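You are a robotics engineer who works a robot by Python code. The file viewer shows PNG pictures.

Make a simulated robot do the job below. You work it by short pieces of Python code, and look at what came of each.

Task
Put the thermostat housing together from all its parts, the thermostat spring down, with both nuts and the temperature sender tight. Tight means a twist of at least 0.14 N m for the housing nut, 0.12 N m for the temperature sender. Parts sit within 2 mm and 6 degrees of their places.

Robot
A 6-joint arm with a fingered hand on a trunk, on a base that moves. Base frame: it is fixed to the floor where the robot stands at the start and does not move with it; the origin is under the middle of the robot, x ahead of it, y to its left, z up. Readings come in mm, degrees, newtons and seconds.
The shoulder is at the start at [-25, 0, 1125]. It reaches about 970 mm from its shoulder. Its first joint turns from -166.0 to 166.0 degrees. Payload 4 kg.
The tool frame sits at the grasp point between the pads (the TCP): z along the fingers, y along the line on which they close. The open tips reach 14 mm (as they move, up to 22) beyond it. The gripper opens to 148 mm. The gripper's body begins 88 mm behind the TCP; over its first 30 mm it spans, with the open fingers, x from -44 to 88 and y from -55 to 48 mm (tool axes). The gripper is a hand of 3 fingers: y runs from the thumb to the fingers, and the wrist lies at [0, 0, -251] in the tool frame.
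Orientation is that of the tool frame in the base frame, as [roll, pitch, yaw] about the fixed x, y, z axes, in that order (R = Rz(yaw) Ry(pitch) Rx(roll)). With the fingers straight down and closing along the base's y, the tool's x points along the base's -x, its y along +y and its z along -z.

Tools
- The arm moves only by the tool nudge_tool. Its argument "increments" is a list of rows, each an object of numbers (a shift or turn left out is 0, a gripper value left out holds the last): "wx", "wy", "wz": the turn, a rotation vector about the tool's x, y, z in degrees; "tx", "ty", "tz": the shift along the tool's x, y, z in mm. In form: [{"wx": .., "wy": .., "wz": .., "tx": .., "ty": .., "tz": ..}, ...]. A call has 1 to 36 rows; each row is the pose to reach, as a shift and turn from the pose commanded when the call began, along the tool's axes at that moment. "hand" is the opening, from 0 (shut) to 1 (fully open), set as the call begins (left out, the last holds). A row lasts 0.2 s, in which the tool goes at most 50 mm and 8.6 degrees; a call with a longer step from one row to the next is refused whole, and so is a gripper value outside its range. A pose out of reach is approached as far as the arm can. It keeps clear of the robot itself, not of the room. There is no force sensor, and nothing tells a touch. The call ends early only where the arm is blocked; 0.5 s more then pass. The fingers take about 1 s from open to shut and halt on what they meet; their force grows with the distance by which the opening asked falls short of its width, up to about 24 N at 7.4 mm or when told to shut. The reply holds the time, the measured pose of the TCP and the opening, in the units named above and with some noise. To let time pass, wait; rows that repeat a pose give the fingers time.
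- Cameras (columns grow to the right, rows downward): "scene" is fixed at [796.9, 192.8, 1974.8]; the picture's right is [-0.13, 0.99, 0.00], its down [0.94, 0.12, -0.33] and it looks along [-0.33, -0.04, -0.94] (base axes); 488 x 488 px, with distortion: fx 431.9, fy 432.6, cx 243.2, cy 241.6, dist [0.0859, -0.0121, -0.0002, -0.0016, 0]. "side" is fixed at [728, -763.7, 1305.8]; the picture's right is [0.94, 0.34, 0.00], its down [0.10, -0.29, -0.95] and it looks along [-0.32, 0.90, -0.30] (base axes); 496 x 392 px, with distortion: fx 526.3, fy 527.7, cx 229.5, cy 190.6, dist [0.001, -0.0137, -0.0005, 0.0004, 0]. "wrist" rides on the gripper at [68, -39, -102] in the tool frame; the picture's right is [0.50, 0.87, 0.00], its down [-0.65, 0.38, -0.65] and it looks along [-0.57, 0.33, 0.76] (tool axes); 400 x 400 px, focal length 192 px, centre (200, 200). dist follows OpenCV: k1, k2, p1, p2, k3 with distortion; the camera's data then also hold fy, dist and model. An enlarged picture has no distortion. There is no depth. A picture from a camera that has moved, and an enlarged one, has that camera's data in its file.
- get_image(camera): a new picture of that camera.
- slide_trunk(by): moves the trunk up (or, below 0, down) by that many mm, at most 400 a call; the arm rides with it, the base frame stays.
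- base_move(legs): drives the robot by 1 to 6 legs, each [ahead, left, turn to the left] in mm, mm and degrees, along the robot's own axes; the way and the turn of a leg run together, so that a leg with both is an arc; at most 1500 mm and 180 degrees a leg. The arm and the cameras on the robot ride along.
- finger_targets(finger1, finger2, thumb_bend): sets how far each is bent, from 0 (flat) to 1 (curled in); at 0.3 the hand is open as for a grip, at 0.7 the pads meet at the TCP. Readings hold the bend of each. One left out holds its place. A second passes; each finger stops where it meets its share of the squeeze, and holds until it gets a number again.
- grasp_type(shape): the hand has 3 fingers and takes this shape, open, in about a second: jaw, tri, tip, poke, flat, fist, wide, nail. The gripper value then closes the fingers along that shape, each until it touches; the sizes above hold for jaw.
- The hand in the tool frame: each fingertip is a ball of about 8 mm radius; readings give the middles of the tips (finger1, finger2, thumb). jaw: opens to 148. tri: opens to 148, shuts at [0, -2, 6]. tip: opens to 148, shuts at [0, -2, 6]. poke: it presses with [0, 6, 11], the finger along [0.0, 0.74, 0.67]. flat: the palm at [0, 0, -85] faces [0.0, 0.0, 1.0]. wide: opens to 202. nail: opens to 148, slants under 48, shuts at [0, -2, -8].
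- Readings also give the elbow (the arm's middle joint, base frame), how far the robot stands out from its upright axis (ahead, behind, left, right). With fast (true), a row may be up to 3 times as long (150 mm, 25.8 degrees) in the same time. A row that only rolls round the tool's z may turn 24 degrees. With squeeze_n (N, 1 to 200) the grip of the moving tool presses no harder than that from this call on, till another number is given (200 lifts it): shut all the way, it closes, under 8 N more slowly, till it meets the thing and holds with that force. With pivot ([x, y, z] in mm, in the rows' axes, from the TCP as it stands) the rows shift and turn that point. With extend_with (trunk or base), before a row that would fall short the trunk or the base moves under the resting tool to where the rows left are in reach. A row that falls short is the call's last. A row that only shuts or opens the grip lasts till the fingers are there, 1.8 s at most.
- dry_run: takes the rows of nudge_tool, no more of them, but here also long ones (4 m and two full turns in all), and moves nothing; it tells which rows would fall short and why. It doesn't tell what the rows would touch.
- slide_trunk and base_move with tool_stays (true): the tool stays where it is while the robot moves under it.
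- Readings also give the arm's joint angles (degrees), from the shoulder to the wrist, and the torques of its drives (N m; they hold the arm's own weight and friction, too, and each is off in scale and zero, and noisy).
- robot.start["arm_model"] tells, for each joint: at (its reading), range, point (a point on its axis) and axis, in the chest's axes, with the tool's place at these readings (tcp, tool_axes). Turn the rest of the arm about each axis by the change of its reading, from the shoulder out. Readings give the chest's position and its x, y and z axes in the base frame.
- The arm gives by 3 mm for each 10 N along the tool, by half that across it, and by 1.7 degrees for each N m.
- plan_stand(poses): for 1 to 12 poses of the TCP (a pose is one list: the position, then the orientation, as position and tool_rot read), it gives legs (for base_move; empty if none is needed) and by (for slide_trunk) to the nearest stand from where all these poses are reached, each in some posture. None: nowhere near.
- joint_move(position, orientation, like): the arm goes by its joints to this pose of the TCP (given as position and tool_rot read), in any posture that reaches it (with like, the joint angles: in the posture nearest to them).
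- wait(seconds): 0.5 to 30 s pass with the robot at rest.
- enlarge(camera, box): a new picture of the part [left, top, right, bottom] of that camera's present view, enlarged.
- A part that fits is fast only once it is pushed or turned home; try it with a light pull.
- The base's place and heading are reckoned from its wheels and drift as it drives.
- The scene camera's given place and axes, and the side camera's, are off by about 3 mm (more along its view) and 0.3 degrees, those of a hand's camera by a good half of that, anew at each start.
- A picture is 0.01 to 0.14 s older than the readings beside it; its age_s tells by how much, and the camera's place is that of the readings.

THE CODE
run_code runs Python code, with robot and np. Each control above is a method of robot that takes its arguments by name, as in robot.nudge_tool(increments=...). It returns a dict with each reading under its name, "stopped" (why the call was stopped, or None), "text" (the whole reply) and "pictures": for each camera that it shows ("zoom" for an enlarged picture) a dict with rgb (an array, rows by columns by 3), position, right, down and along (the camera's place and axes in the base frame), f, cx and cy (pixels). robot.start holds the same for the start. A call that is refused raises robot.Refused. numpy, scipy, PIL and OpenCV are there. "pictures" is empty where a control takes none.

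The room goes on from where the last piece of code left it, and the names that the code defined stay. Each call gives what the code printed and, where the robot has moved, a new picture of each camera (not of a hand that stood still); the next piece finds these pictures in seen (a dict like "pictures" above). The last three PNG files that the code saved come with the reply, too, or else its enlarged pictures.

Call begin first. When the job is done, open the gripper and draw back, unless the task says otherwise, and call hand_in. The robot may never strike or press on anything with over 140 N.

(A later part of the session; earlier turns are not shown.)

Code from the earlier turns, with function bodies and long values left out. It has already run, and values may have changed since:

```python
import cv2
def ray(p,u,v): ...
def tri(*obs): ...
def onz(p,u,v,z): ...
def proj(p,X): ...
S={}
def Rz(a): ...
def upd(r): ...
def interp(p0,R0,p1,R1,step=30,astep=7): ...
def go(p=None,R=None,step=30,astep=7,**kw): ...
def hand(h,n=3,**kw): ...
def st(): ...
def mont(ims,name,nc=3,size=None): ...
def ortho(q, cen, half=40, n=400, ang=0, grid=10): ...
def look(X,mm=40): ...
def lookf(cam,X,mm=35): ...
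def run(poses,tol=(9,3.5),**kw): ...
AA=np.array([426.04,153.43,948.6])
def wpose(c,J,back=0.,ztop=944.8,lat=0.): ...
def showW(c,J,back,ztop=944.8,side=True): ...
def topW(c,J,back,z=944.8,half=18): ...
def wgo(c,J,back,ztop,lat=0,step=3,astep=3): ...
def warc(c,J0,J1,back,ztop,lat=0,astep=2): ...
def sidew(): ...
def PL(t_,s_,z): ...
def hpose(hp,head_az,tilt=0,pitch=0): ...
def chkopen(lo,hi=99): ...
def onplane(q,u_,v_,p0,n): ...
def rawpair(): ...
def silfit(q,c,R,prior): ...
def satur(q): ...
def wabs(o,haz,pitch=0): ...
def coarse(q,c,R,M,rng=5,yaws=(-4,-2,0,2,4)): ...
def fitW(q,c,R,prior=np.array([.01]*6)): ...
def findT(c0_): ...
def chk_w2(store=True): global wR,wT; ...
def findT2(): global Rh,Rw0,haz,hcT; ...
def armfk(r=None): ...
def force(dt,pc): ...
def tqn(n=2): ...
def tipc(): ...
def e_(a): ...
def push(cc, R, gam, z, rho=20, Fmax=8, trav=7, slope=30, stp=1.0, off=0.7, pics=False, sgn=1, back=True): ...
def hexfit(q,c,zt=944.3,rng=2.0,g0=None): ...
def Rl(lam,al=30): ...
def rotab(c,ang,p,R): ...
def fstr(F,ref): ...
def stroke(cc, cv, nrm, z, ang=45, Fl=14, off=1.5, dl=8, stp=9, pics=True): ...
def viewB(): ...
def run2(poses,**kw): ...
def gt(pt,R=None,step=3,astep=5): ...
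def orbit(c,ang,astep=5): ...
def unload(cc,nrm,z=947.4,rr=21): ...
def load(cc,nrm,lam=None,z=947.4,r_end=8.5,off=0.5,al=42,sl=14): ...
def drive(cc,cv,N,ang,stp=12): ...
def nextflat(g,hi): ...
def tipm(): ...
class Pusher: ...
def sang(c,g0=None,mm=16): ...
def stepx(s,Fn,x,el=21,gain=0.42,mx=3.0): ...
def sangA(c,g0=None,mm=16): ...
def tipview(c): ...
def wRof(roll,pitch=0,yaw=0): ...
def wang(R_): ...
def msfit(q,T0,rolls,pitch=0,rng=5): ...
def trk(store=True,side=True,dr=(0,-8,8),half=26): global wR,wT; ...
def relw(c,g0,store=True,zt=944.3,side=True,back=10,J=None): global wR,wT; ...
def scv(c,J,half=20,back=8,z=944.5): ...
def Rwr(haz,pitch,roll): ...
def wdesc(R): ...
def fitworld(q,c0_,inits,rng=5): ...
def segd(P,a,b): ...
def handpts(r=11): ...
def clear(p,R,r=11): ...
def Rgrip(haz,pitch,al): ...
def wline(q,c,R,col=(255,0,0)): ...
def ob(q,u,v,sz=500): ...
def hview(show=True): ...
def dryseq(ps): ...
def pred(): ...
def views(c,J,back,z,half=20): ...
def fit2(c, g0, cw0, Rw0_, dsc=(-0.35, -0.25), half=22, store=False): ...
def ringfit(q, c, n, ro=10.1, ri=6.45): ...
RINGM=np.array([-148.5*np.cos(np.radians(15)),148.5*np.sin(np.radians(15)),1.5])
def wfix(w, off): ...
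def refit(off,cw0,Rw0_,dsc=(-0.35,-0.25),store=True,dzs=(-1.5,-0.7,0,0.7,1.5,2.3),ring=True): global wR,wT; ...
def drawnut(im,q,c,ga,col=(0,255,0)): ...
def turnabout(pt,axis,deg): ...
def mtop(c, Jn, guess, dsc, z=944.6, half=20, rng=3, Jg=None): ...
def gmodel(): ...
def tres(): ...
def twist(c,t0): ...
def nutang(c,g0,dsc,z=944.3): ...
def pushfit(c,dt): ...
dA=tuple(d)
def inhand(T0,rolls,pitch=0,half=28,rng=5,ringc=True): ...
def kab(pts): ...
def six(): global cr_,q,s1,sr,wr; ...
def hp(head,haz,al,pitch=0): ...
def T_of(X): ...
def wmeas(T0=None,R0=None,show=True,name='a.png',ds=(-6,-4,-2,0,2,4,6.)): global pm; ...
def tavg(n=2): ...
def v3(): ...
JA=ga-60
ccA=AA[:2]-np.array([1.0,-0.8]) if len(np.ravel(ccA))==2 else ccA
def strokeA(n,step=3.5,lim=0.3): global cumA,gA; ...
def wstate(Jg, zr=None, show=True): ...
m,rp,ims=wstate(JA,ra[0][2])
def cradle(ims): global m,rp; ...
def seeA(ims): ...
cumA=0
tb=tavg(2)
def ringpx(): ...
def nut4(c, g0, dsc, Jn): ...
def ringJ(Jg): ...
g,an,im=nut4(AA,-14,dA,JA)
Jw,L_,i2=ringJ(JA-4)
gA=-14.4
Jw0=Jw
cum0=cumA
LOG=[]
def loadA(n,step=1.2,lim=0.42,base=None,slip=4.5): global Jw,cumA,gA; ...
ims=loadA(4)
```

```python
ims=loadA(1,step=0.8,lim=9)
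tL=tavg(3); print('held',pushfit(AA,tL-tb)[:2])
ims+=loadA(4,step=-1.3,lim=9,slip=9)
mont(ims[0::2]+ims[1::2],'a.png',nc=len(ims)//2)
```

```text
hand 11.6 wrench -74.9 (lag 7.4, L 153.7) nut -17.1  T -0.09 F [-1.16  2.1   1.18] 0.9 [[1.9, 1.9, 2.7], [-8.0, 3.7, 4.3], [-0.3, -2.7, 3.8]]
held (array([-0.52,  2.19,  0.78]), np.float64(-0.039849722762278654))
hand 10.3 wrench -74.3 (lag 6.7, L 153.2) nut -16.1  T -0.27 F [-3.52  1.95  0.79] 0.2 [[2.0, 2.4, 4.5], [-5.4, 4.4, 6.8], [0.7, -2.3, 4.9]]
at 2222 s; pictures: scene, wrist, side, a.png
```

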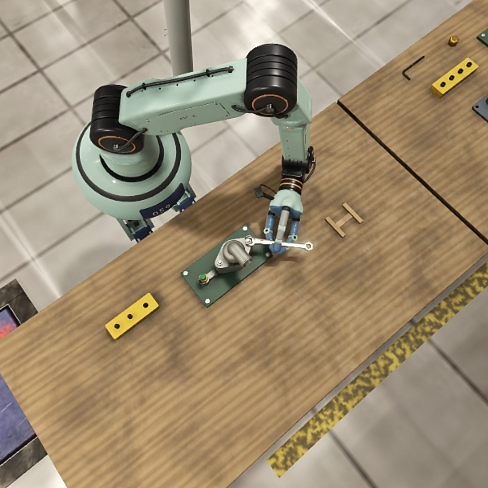

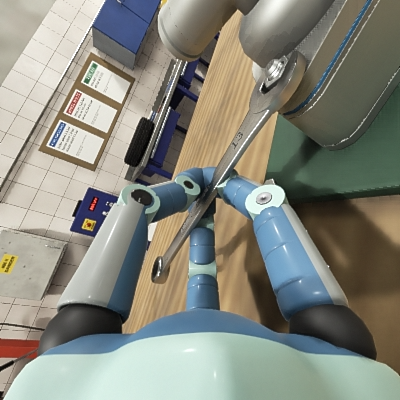

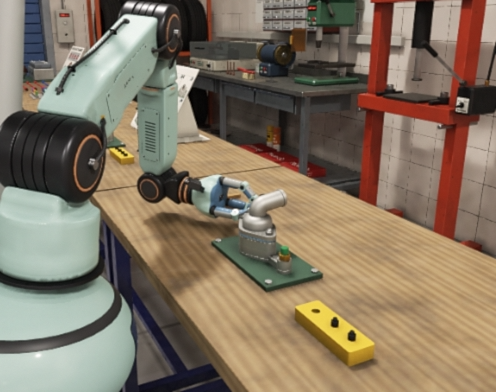

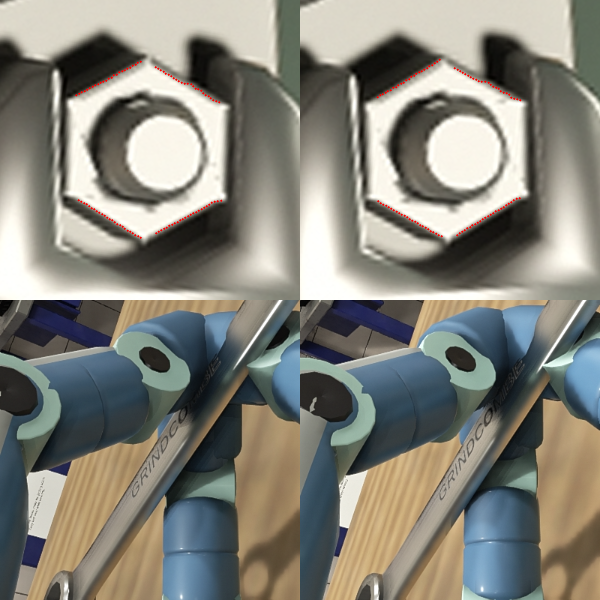

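```python
def cradle(ims):
    global rp,gA,Jw
    upd(robot.wait(seconds=0.5))
    g,an,im=nut4(AA,gA,dA,gA-60); gA=float(np.median(an[1:,0])); Jw,L_,i2=ringJ(Jw)
    r0=np.r_[AA[:2],0]-L_*e_(Jw-14.4)+[0,0,946.5]; rsc=dict(lookf('scene',r0,35)); rsc['position']=np.array(rsc['position'])-np.r_[dA,0]
    us=proj(rsc,r0); o_,d_=ray(rsc,*us); best=None
    r1=o_+d_*((rp[2]-o_[2])/d_[2]); rw=look(r1,35); uw,i3=ringfit(rw,r1,np.array([0,0,1.]),10.1,7.0); rt=tri((rsc,*us),(rw,*uw)); rp=rt[0]
    hd_=np.r_[AA[:2],944.6]-(L_-148.5)*e_(Jw); Th=S['R'].T@(hd_-S['pm']); Tr=S['R'].T@(rp-S['pm']); k_=Th[0]/(Th[0]-Tr[0])
    print('t %.0f nut %.1f wrench %.1f L %.1f ring z %.1f'%(S['r']['time_s'],gA,Jw,L_,rp[2]),rt[1],'head',Th,'ring',Tr,'handle',Th+k_*(Tr-Th)+[0,3.5,0],'\n    open',S['r']['opening'],S['r']['fingertips'],S['pm'])
    q,im=scv(AA,JA,20,5,944.5)
    ims+=[im,look(S['pm']+S['R']@np.array([0,0,-5.]),35)['rgb'],lookf('scene',S['pm']+S['R']@np.array([0,0,-5.]),40)['rgb'],i3]
ims=[]; rp=np.array([0,0,943.]); cradle(ims)
hand(9/148,n=3); cradle(ims)
mont(ims,'a.png',nc=4,size=450)
```

```text
t 2223 nut -16.2 wrench -74.3 L 153.2 ring z 940.8 [0.26, 0.26] head [71.58 -1.28  2.8 ] ring [-76.31   0.34 -19.35] handle [ 0.    3.   -7.92] 
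    open 0.2 [[2.0, 2.4, 4.5], [-5.4, 4.4, 6.8], [0.7, -2.3, 4.9]] [430.4 229.3 941.7]
t 2225 nut -16.4 wrench -75.2 L 153.5 ring z 941.6 [0.28, 0.28] head [70.35 -1.71  2.71] ring [-77.46  -1.18 -16.28] handle [ 0.    2.04 -6.33] 
    open 8.0 [[11.1, 6.3, 6.5], [-11.0, 5.5, 6.5], [0.1, -13.2, 6.3]] [430.3 228.4 941.3]
at 2225 s; pictures: scene, wrist, side, a.png
```

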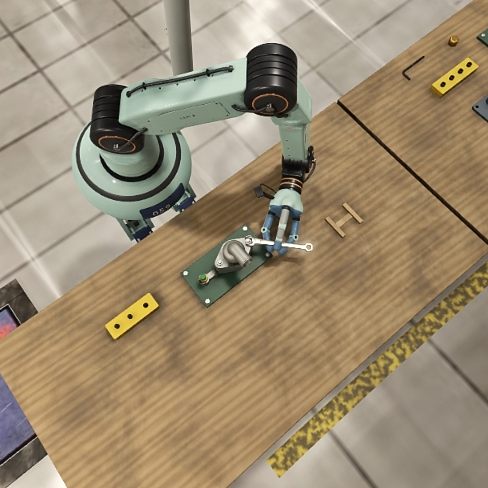

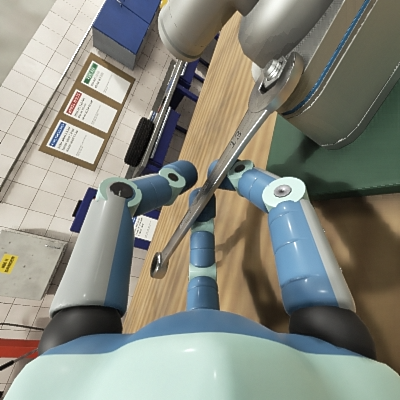

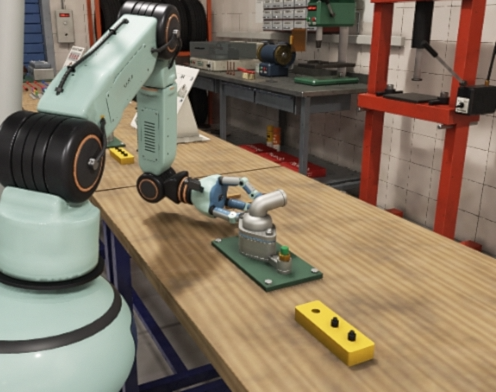

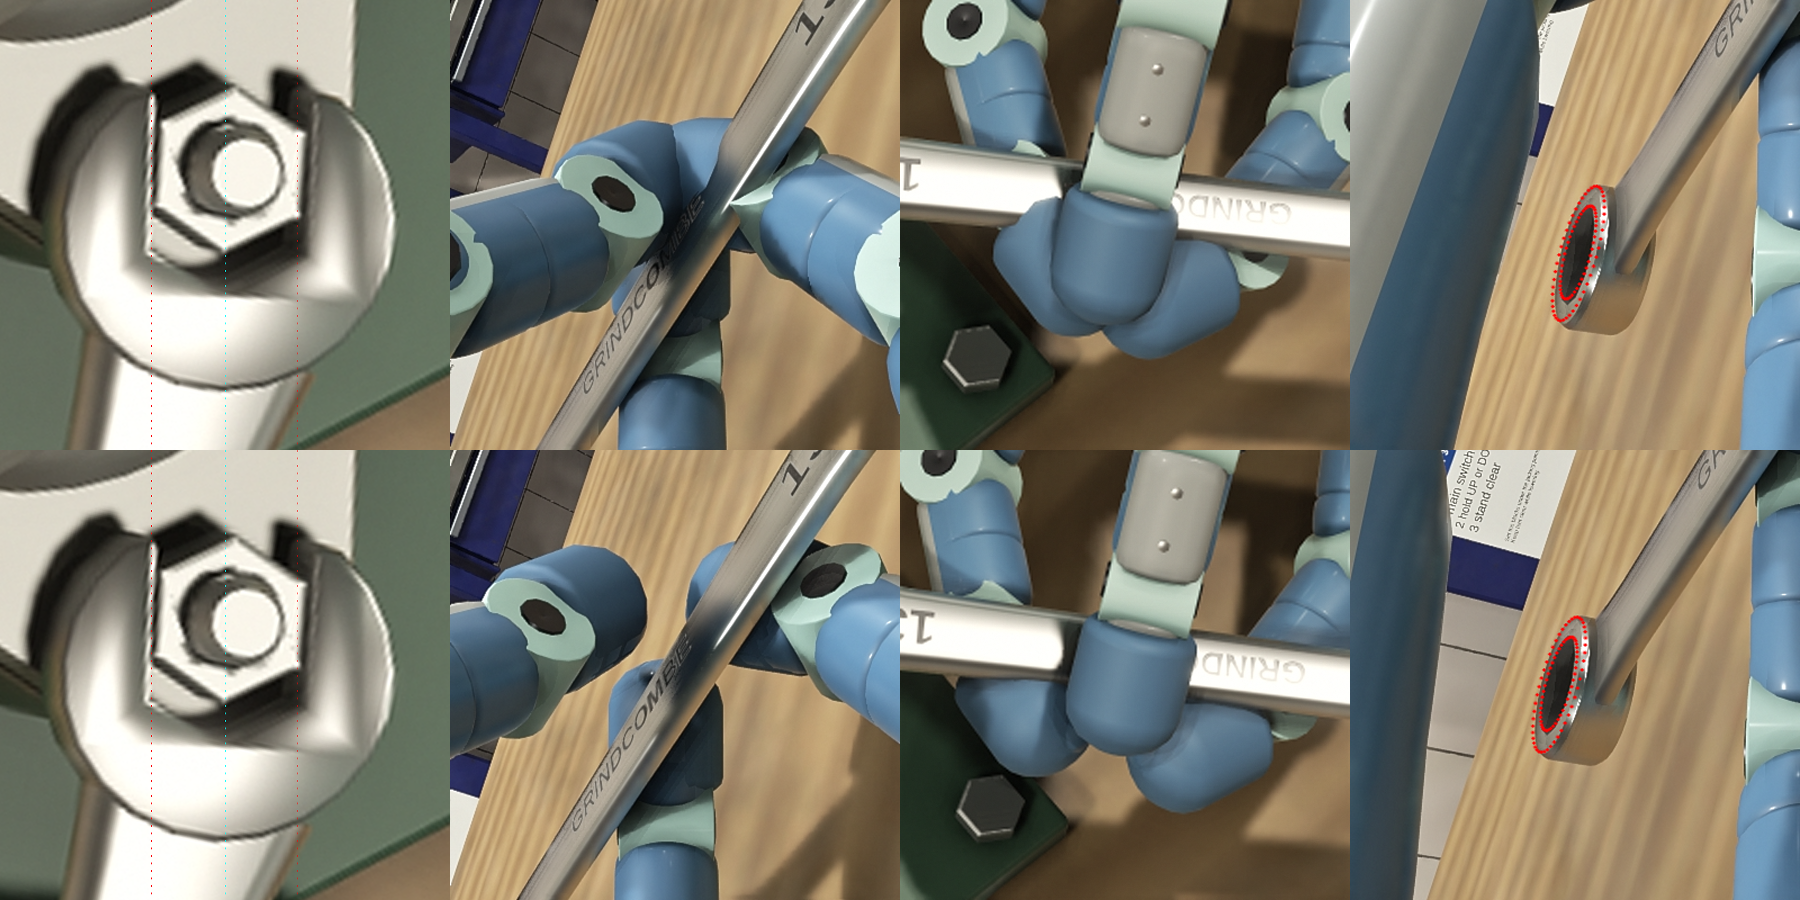

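```python
ims=[]
hand(13/148,n=3); orbit(ccA,3.0,astep=0.9); cradle(ims)
hand(17/148,n=3); orbit(ccA,3.5,astep=0.9); cradle(ims)
mont(ims,'a.png',nc=4,size=450)
```

```text
t 2228 nut -16.4 wrench -74.6 L 153.7 ring z 943.2 [0.14, 0.14] head [71.4  -0.57  2.59] ring [-77.03  -2.08  -9.8 ] handle [ 0.    2.21 -3.37] 
    open 12.4 [[13.0, 6.4, 5.9], [-13.2, 8.1, 5.9], [-0.3, -15.7, 6.3]] [426.8 229.8 942.4]
t 2230 nut -16.4 wrench -74.9 L 153.8 ring z 944.2 [0.06, 0.06] head [70.09 -1.4   2.45] ring [-78.81  -4.64  -0.02] handle [0.   0.58 1.29] 
    open 16.6 [[15.7, 9.2, 5.8], [-13.7, 9.3, 6.6], [0.1, -15.8, 5.4]] [422.5 228.6 941.6]
at 2230 s; pictures: scene, wrist, side, a.png
```

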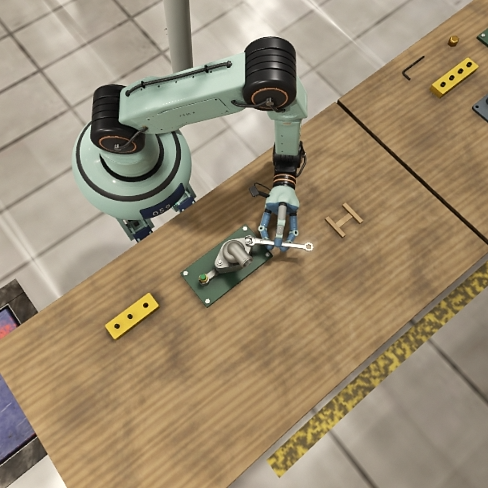

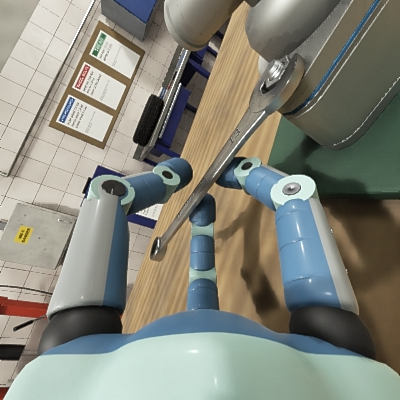

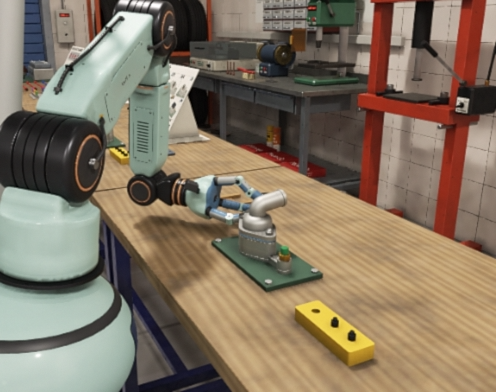

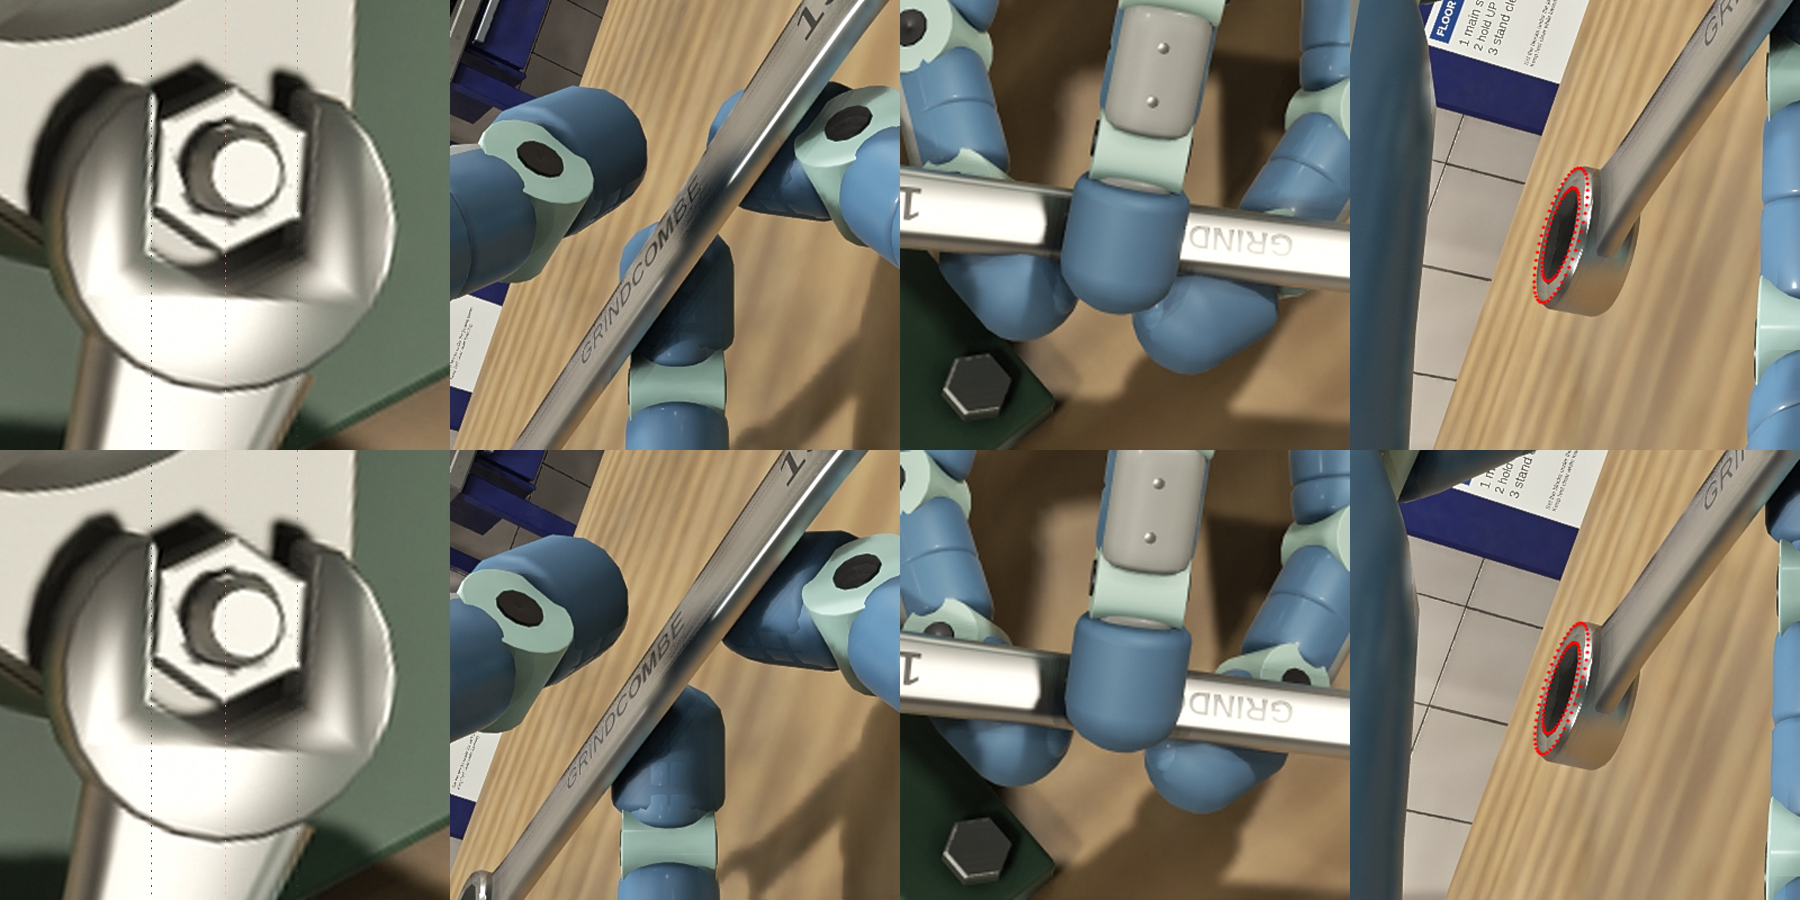

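```python
ims=[]
orbit(ccA,2.2,astep=0.8); go(S['p']-[0,0,0.8],step=0.8); cradle(ims)
t1=tavg(1); hand(0,n=3,squeeze_n=4); cradle(ims); print(pushfit(AA,tres()-t1)[:2])
mont(ims,'a.png',nc=4,size=450)
```

```text
t 2233 nut -16.4 wrench -75.3 L 153.4 ring z 942.2 [0.14, 0.14] head [70.51 -2.96  1.97] ring [-78.5   -4.56   5.61] handle [ 0.   -0.21  3.69] 
    open 16.3 [[13.6, 7.8, 6.1], [-14.2, 8.5, 7.4], [0.1, -15.8, 5.4]] [420.3 228.5 940. ]
t 2235 nut -16.5 wrench -75.1 L 152.0 ring z 944.6 [0.01, 0.01] head [72.05 -2.93  2.18] ring [-76.68  -6.95   5.51] handle [ 0.   -1.38  3.8 ] 
    open 2.9 [[5.5, 5.6, 6.4], [-7.8, 5.6, 5.2], [-0.6, -10.2, 7.1]] [420.4 228.6 940. ]
(array([-0.4 , -0.09, -0.03]), np.float64(-0.03015822854981036))
at 2235 s; pictures: scene, wrist, side, a.png
```

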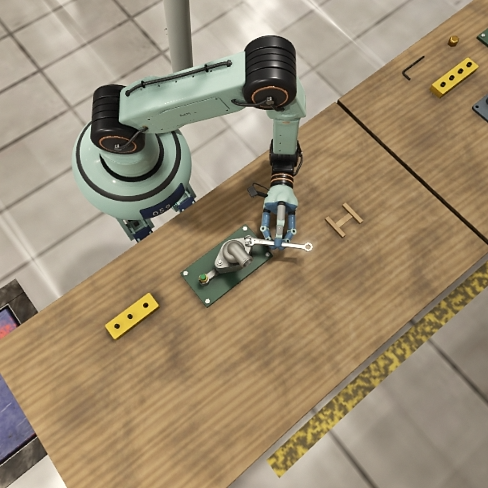

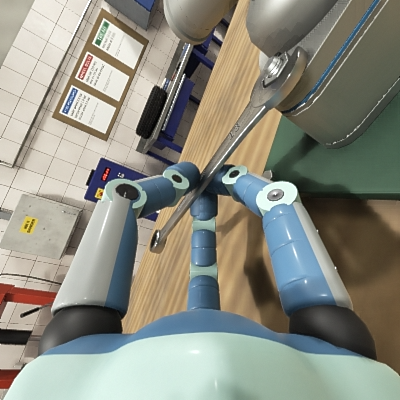

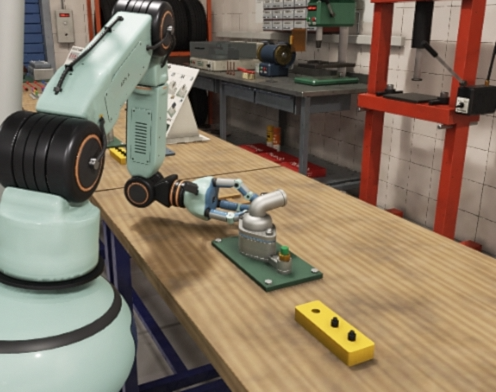

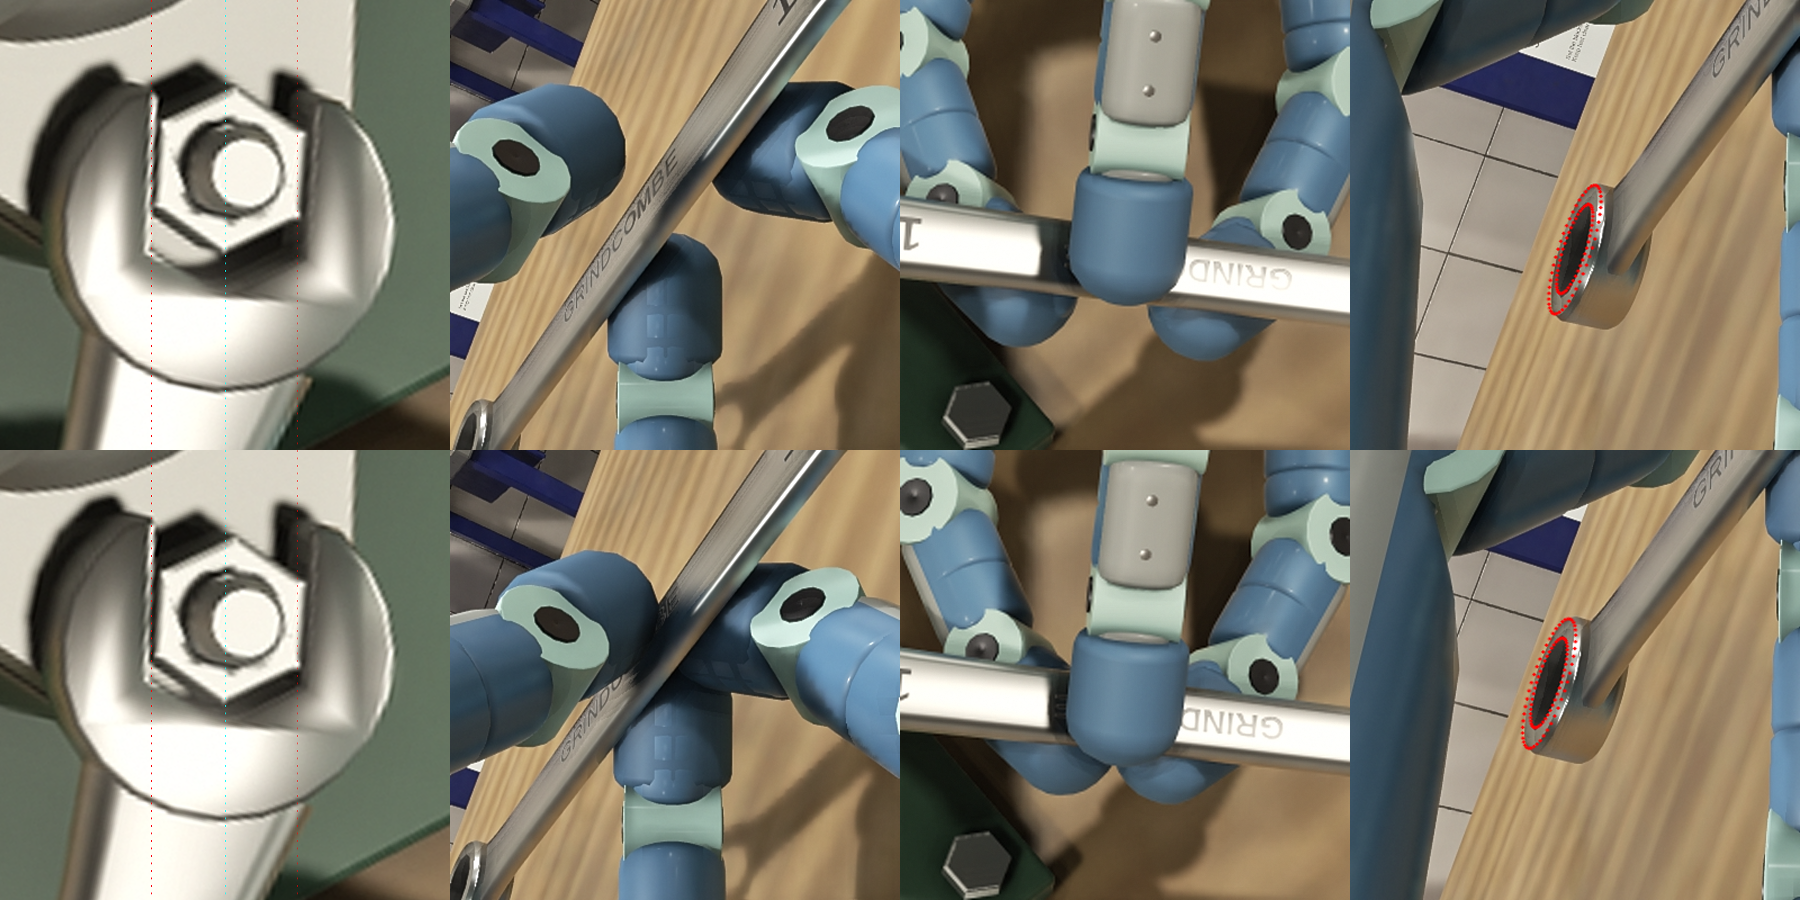

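```python
Jn=-76.0; ims=[]
for d_,dz in ((4,0.4),(5,0.3),(5,0.0),(7,0.5)):
    go(S['p']-d_*e_(Jn)+[0,0,dz],step=1.0); upd(robot.wait(seconds=0.5))
    x=pushfit(AA,tres()-t1); print(S['pm'],S['r']['opening'],S['r']['fingertips'],x[0])
    ims+=[cv2.resize(scv(AA,JA,24,11,944.5)[1],(400,400)),cv2.resize(hview(False)[1],(400,400))]
    if abs(x[0][1])>4 or S['r']['opening']<0.9: break
print(nut4(AA,gA,dA,gA-60)[:2],nutang(AA,gA,dA)[:2])
mont(ims[0::2]+ims[1::2],'a.png',nc=len(ims)//2)
```

```text
[417.7 231.  941.6] 3.0 [[7.4, 6.1, 5.4], [-7.5, 6.6, 4.9], [-0.7, -10.0, 7.5]] [-1.43  4.39  0.16]
(-15.952312813323426, array([[-12.85,   0.07,   6.03],
       [-16.03,   0.04,   6.25],
       [-15.99,   0.01,   7.4 ],
       [-16.46,   0.02,   7.62]])) (np.float64(-16.535874553652718), np.float64(435.24076528401025))
at 2237 s; pictures: scene, wrist, side, a.png
```

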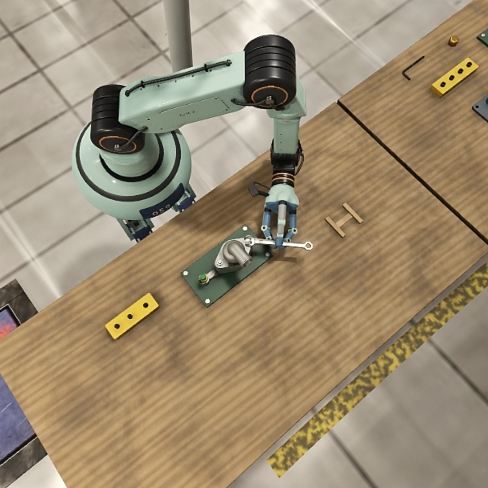

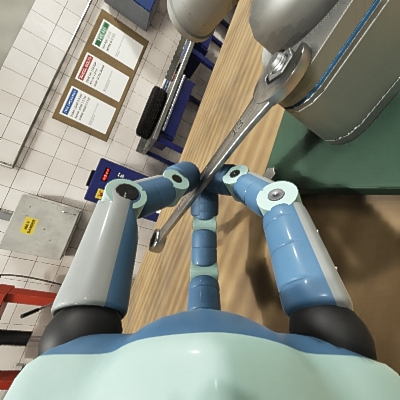

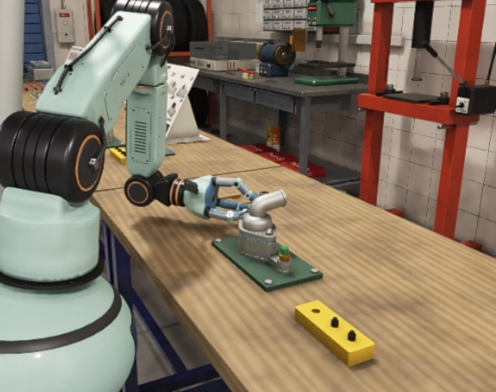

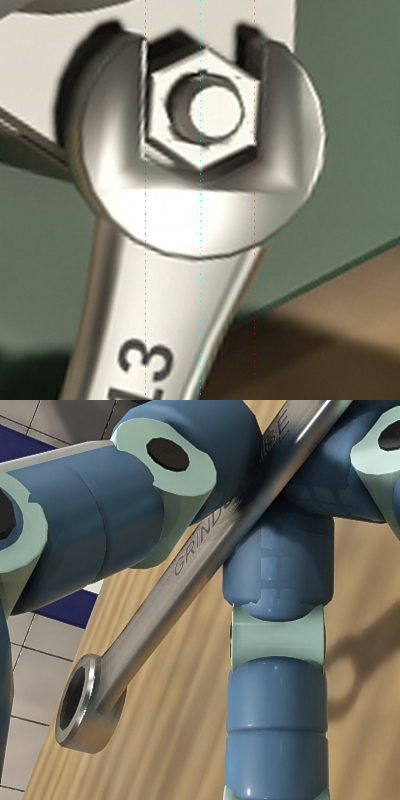

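```python
ims=[]; cradle(ims)
orbit(ccA,-2.3,astep=0.6); cradle(ims); print(pushfit(AA,tres()-t1)[0])
mont(ims,'a.png',nc=4,size=450)
```

```text
t 2237 nut -16.3 wrench -73.9 L 152.6 ring z 947.3 [0.03, 0.03] head [73.86 -1.46  4.67] ring [-74.56  -8.06   5.88] handle [ 0.   -1.24  5.28] 
    open 3.0 [[7.4, 6.1, 5.4], [-7.5, 6.6, 4.9], [-0.7, -10.0, 7.5]] [417.7 231.  941.6]
t 2239 nut -16.1 wrench -75.8 L 154.2 ring z 946.5 [0.12, 0.12] head [73.82 -1.7   5.35] ring [-74.83  -7.39   5.58] handle [ 0.   -1.03  5.46] 
    open 3.0 [[7.4, 6.1, 5.4], [-7.5, 6.6, 4.9], [-0.7, -10.0, 7.5]] [419.7 232.8 941.4]
[-0.57 -0.41  0.04]
at 2239 s; pictures: scene, wrist, side, a.png
```

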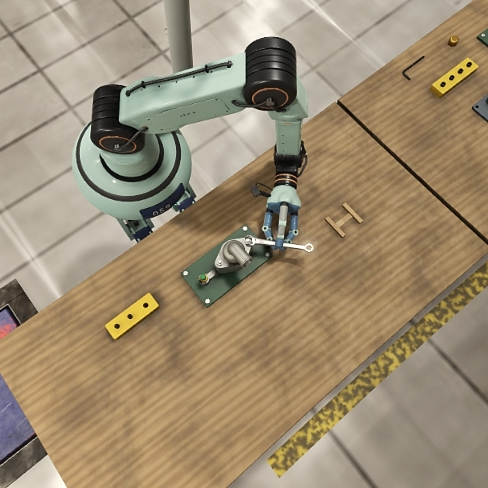

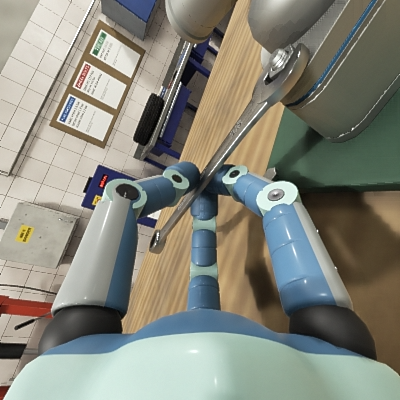

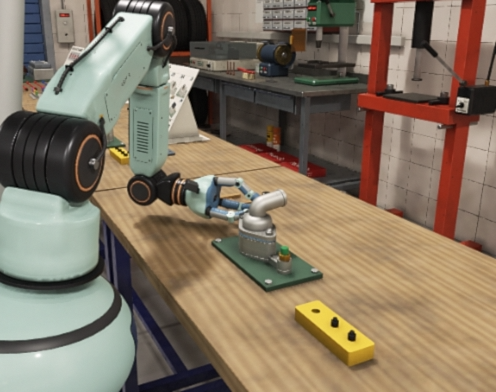

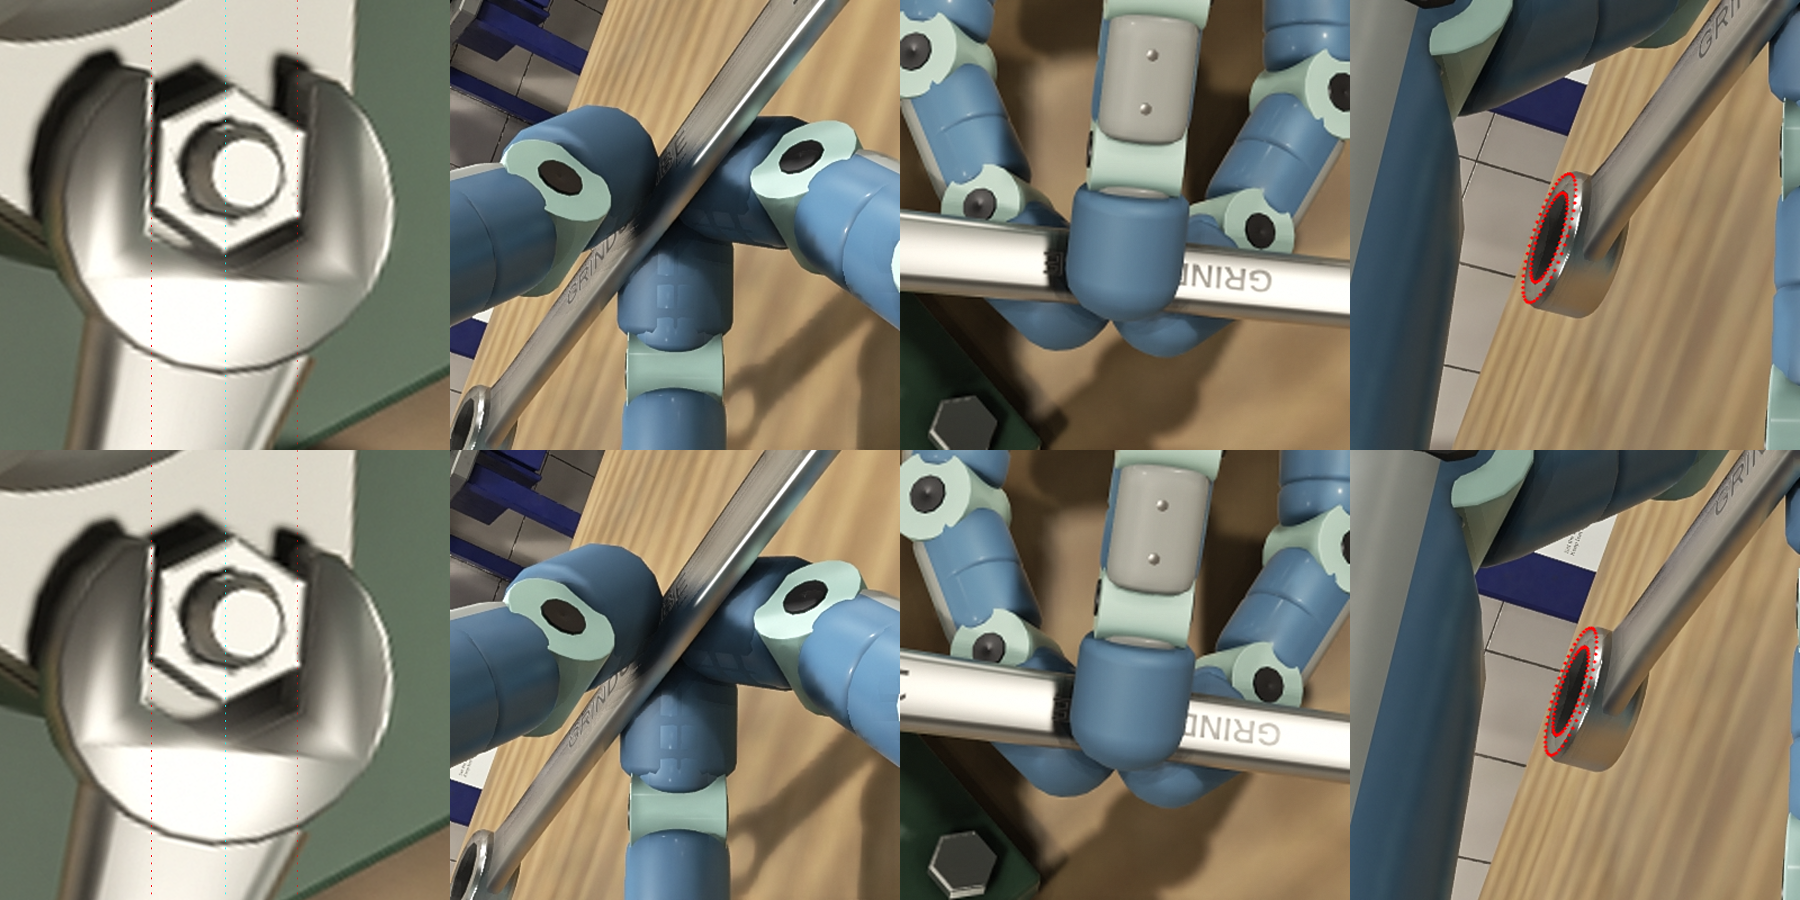

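```python
orbit(ccA,-0.7,astep=0.7); ims=[]; Lp=154.2
for i in range(8):
    go(S['p']-2.5*e_(-76.5)+[0,0,0.1],step=0.9); upd(robot.wait(seconds=0.5))
    x=pushfit(AA,tres()-t1); Jw,L_,i2=ringJ(Jw); print('L %.1f (+%.1f) J %.1f'%(L_,L_-Lp,Jw),S['pm'],S['r']['opening'],x[0])
    ims+=[cv2.resize(scv(AA,JA,24,11,944.5)[1],(350,350))]
    if L_-Lp<0.6 or S['r']['opening']<0.9 or L_>166: break
    Lp=L_
print(nut4(AA,gA,dA,gA-60)[:2],nutang(AA,gA,dA)[:2])
mont(ims+[cv2.resize(hview()[1],(350,350))],'a.png',nc=4)
```

```text
L 157.4 (+3.2) J -76.9 [421.7 236.  941.4] 2.9 [0.04 0.43 0.13]
L 159.2 (+1.8) J -76.3 [420.1 238.1 941.2] 2.9 [0.26 0.2  0.03]
L 161.7 (+2.5) J -76.4 [420.  239.9 940.4] 2.9 [0.28 0.28 0.03]
L 163.8 (+2.1) J -76.2 [420.1 241.4 942.2] 2.9 [-0.18  0.21  0.15]
L 166.7 (+2.9) J -76.5 [418.6 244.1 940.9] 2.9 [ 0.45 -0.12  0.07]
(-16.063284417316442, array([[-15.33,   0.03,   6.42],
       [-16.14,   0.04,   6.14],
       [-15.9 ,   0.02,   8.08],
       [-17.48,   0.04,   7.83]])) (np.float64(-15.382355906720633), np.float64(454.97917398274865))
t 2246 2.9 [[6.4, 6.2, 6.1], [-7.5, 6.6, 4.9], [0.2, -10.4, 7.0]]
at 2246 s; pictures: scene, wrist, side, a.png
```

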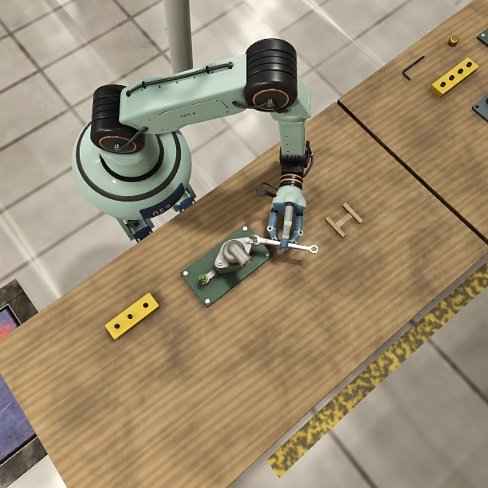

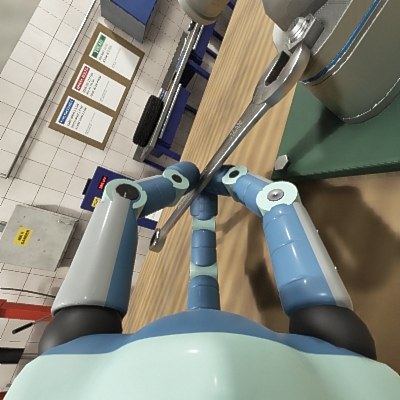

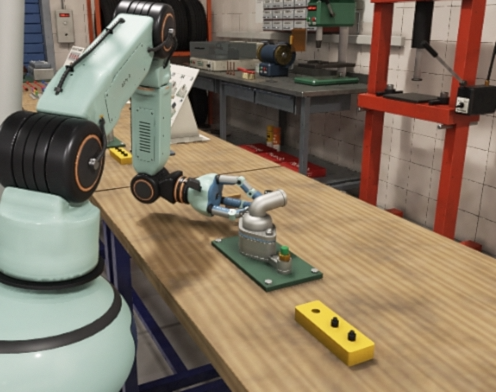

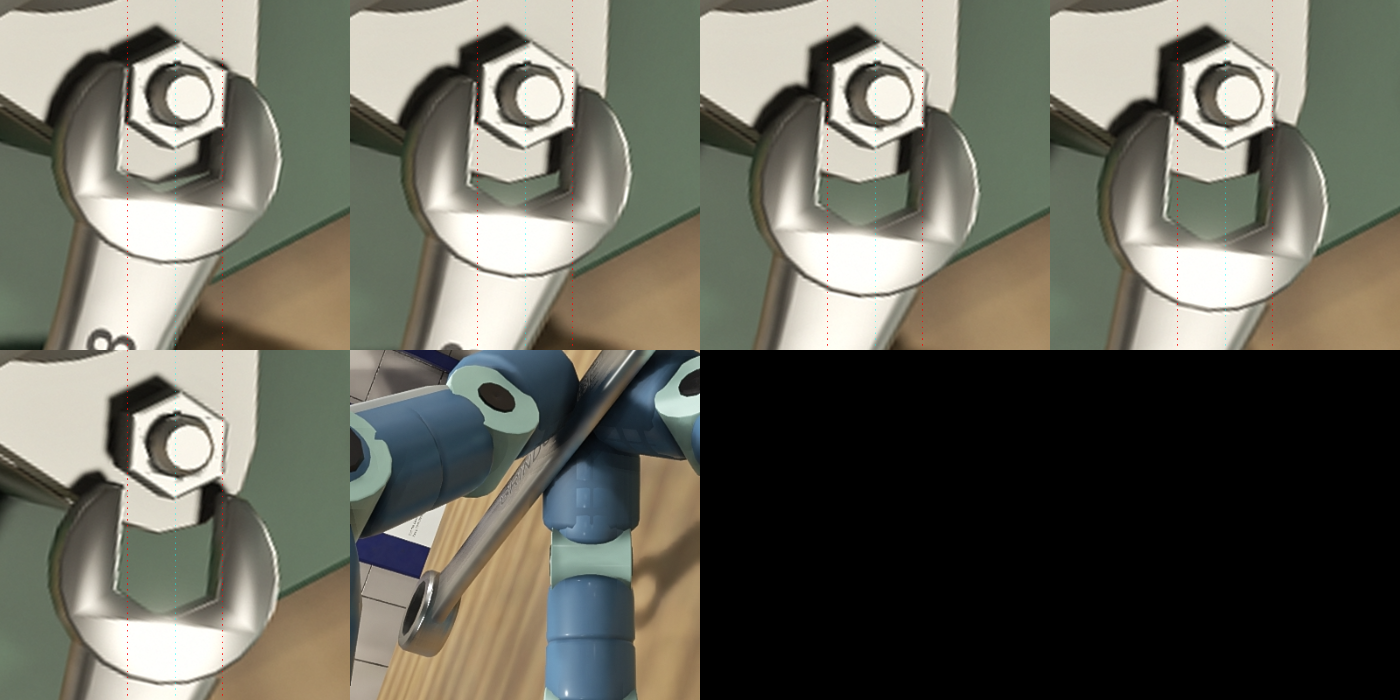

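```python
go(S['p']-4*e_(-76.5)+[0,0,1.5],step=1.0); go(S['p']-14*e_(-80)+[0,0,4],step=2)
run([(S['p'],S['R'])]*3,squeeze_n=6); ims=hview()
wT=np.array([73.8,-1.5,5.3]); wR=wRof(-90,0,-2)
U1=(np.array([440,300,948.]),Rgrip(258,0,80)); U2=(np.array([510,325,930.]),Rgrip(240,0,62)); U3=(np.array([540,340,913.]),Rgrip(228,0,38)); U4=(np.array([545,360,910.]),Rgrip(222,2,0))
for P in (U1,U2,U3,U4): print(clear(*P))
print(dryseq([U1,U2,U3,U4]))
def Hclear(p,R):
    hp_=handpts if not callable(handpts) else None
    w_=p+R@np.array([0,0,-251.]); f_=p+R@np.array([0,0,-110.]); return np.round(w_),np.round(f_)
for P in interp(S['p'],S['R'],*U1,step=30)+interp(*U1,*U2,step=30)+interp(*U2,*U3,step=30): print(P[0],Hclear(*P))
mont(ims,'a.png',nc=2,size=450)
```

```text
t 2250 3.3 [[6.1, 5.2, 5.2], [-7.6, 4.8, 5.2], [0.5, -9.7, 5.9]]
bench/palm 38 plate/f1 63 flange/f1 106 pipe/f1 121
bench/f1 34 plate/f1 95 pipe/cam 128 flange/cam 134
bench/f1 17 pipe/cam 114 plate/f1 124 dome/cam 145
bench/f2 16 pipe/cam 86 dome/cam 130 flange/cam 135
every row is in reach
[426.45 282.32 947.81] (array([179., 311., 978.]), array([318., 295., 961.]))
[440. 300. 948.] (array([198., 351., 992.]), array([334., 323., 967.]))
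[457.5  306.25 943.5 ] (array([ 224.,  375., 1006.]), array([355., 336., 971.]))
[475.  312.5 939. ] (array([ 253.,  397., 1021.]), array([378., 349., 975.]))
[492.5  318.75 934.5 ] (array([ 284.,  417., 1035.]), array([401., 362., 978.]))
[510. 325. 930.] (array([ 318.,  436., 1048.]), array([426., 374., 982.]))
[517.5  328.75 925.75] (array([ 342.,  441., 1066.]), array([441., 378., 987.]))
[525.  332.5 921.5] (array([ 368.,  444., 1083.]), array([456., 381., 992.]))
[532.5  336.25 917.25] (array([ 396.,  445., 1098.]), array([473., 384., 996.]))
[540. 340. 913.] (array([ 425.,  443., 1111.]), array([ 490.,  385., 1000.]))
at 2250 s; pictures: scene, wrist, side, a.png
```

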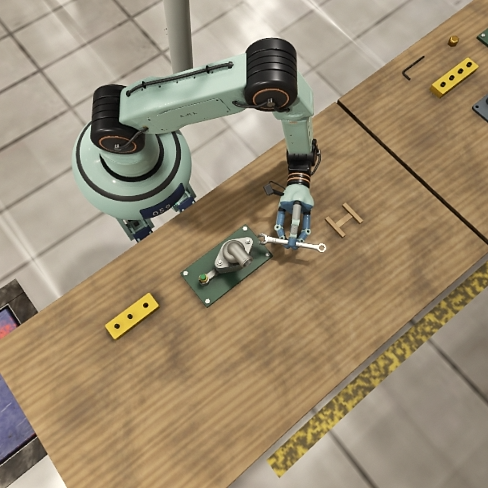

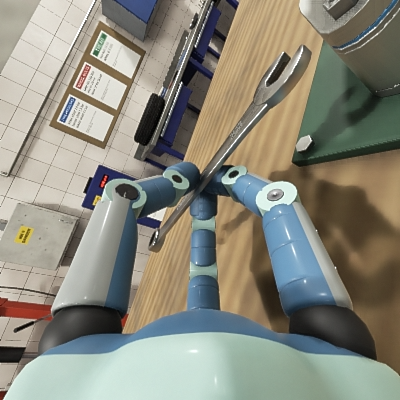

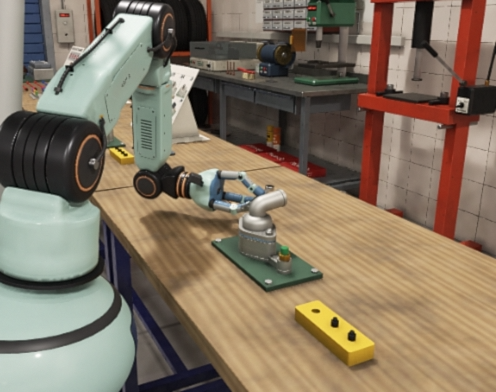

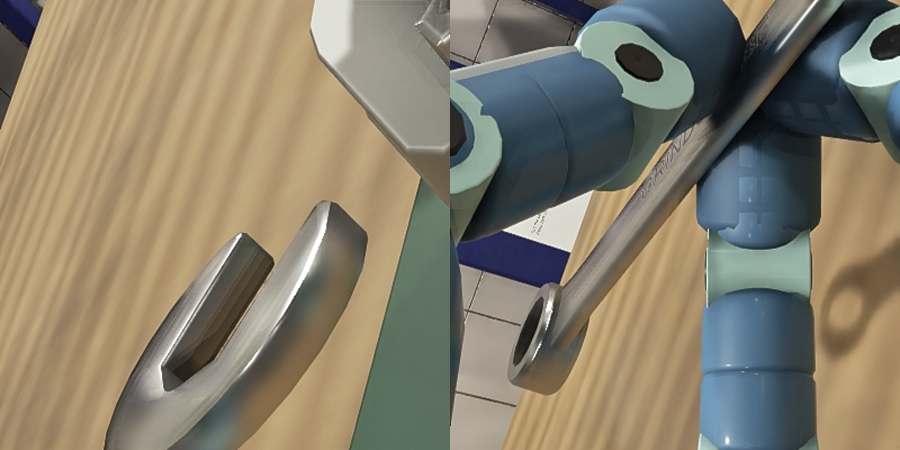

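```python
ims=[]
go(*U1,step=6,astep=2.5); go(*U2,step=7,astep=2.5); ims+=hview(); go(*U3,step=6,astep=3); go(*U4,step=5,astep=3); ims+=hview(); st()
print(dryseq([(np.array([544,370,910.]),Rgrip(150,2,0)),(np.array([543,380,910.]),Rgrip(90,2,0)),(np.array([543,383,910.]),Rgrip(53.5,2,0))]))
mont(ims,'a.png',nc=4,size=400)
```

```text
t 2254 3.5 [[6.1, 5.2, 5.2], [-7.6, 4.8, 5.2], [0.5, -9.7, 5.9]]
t 2260 3.1 [[5.8, 4.7, 5.6], [-7.6, 4.8, 5.2], [0.5, -9.7, 5.9]]
pos [547.8 358.5 909.3] err [ 2.8 -1.5 -0.7] rerr [ 0.15  0.13 -0.01] phi 132.0 open 3.1 tips [[5.8, 4.7, 5.6], [-7.6, 4.8, 5.2], [0.5, -9.7, 5.9]] q [-14.8, 43.7, 0.0, 74.6, -1.5, 56.2, -72.2]
every row is in reach
at 2260 s; pictures: scene, wrist, side, a.png
```

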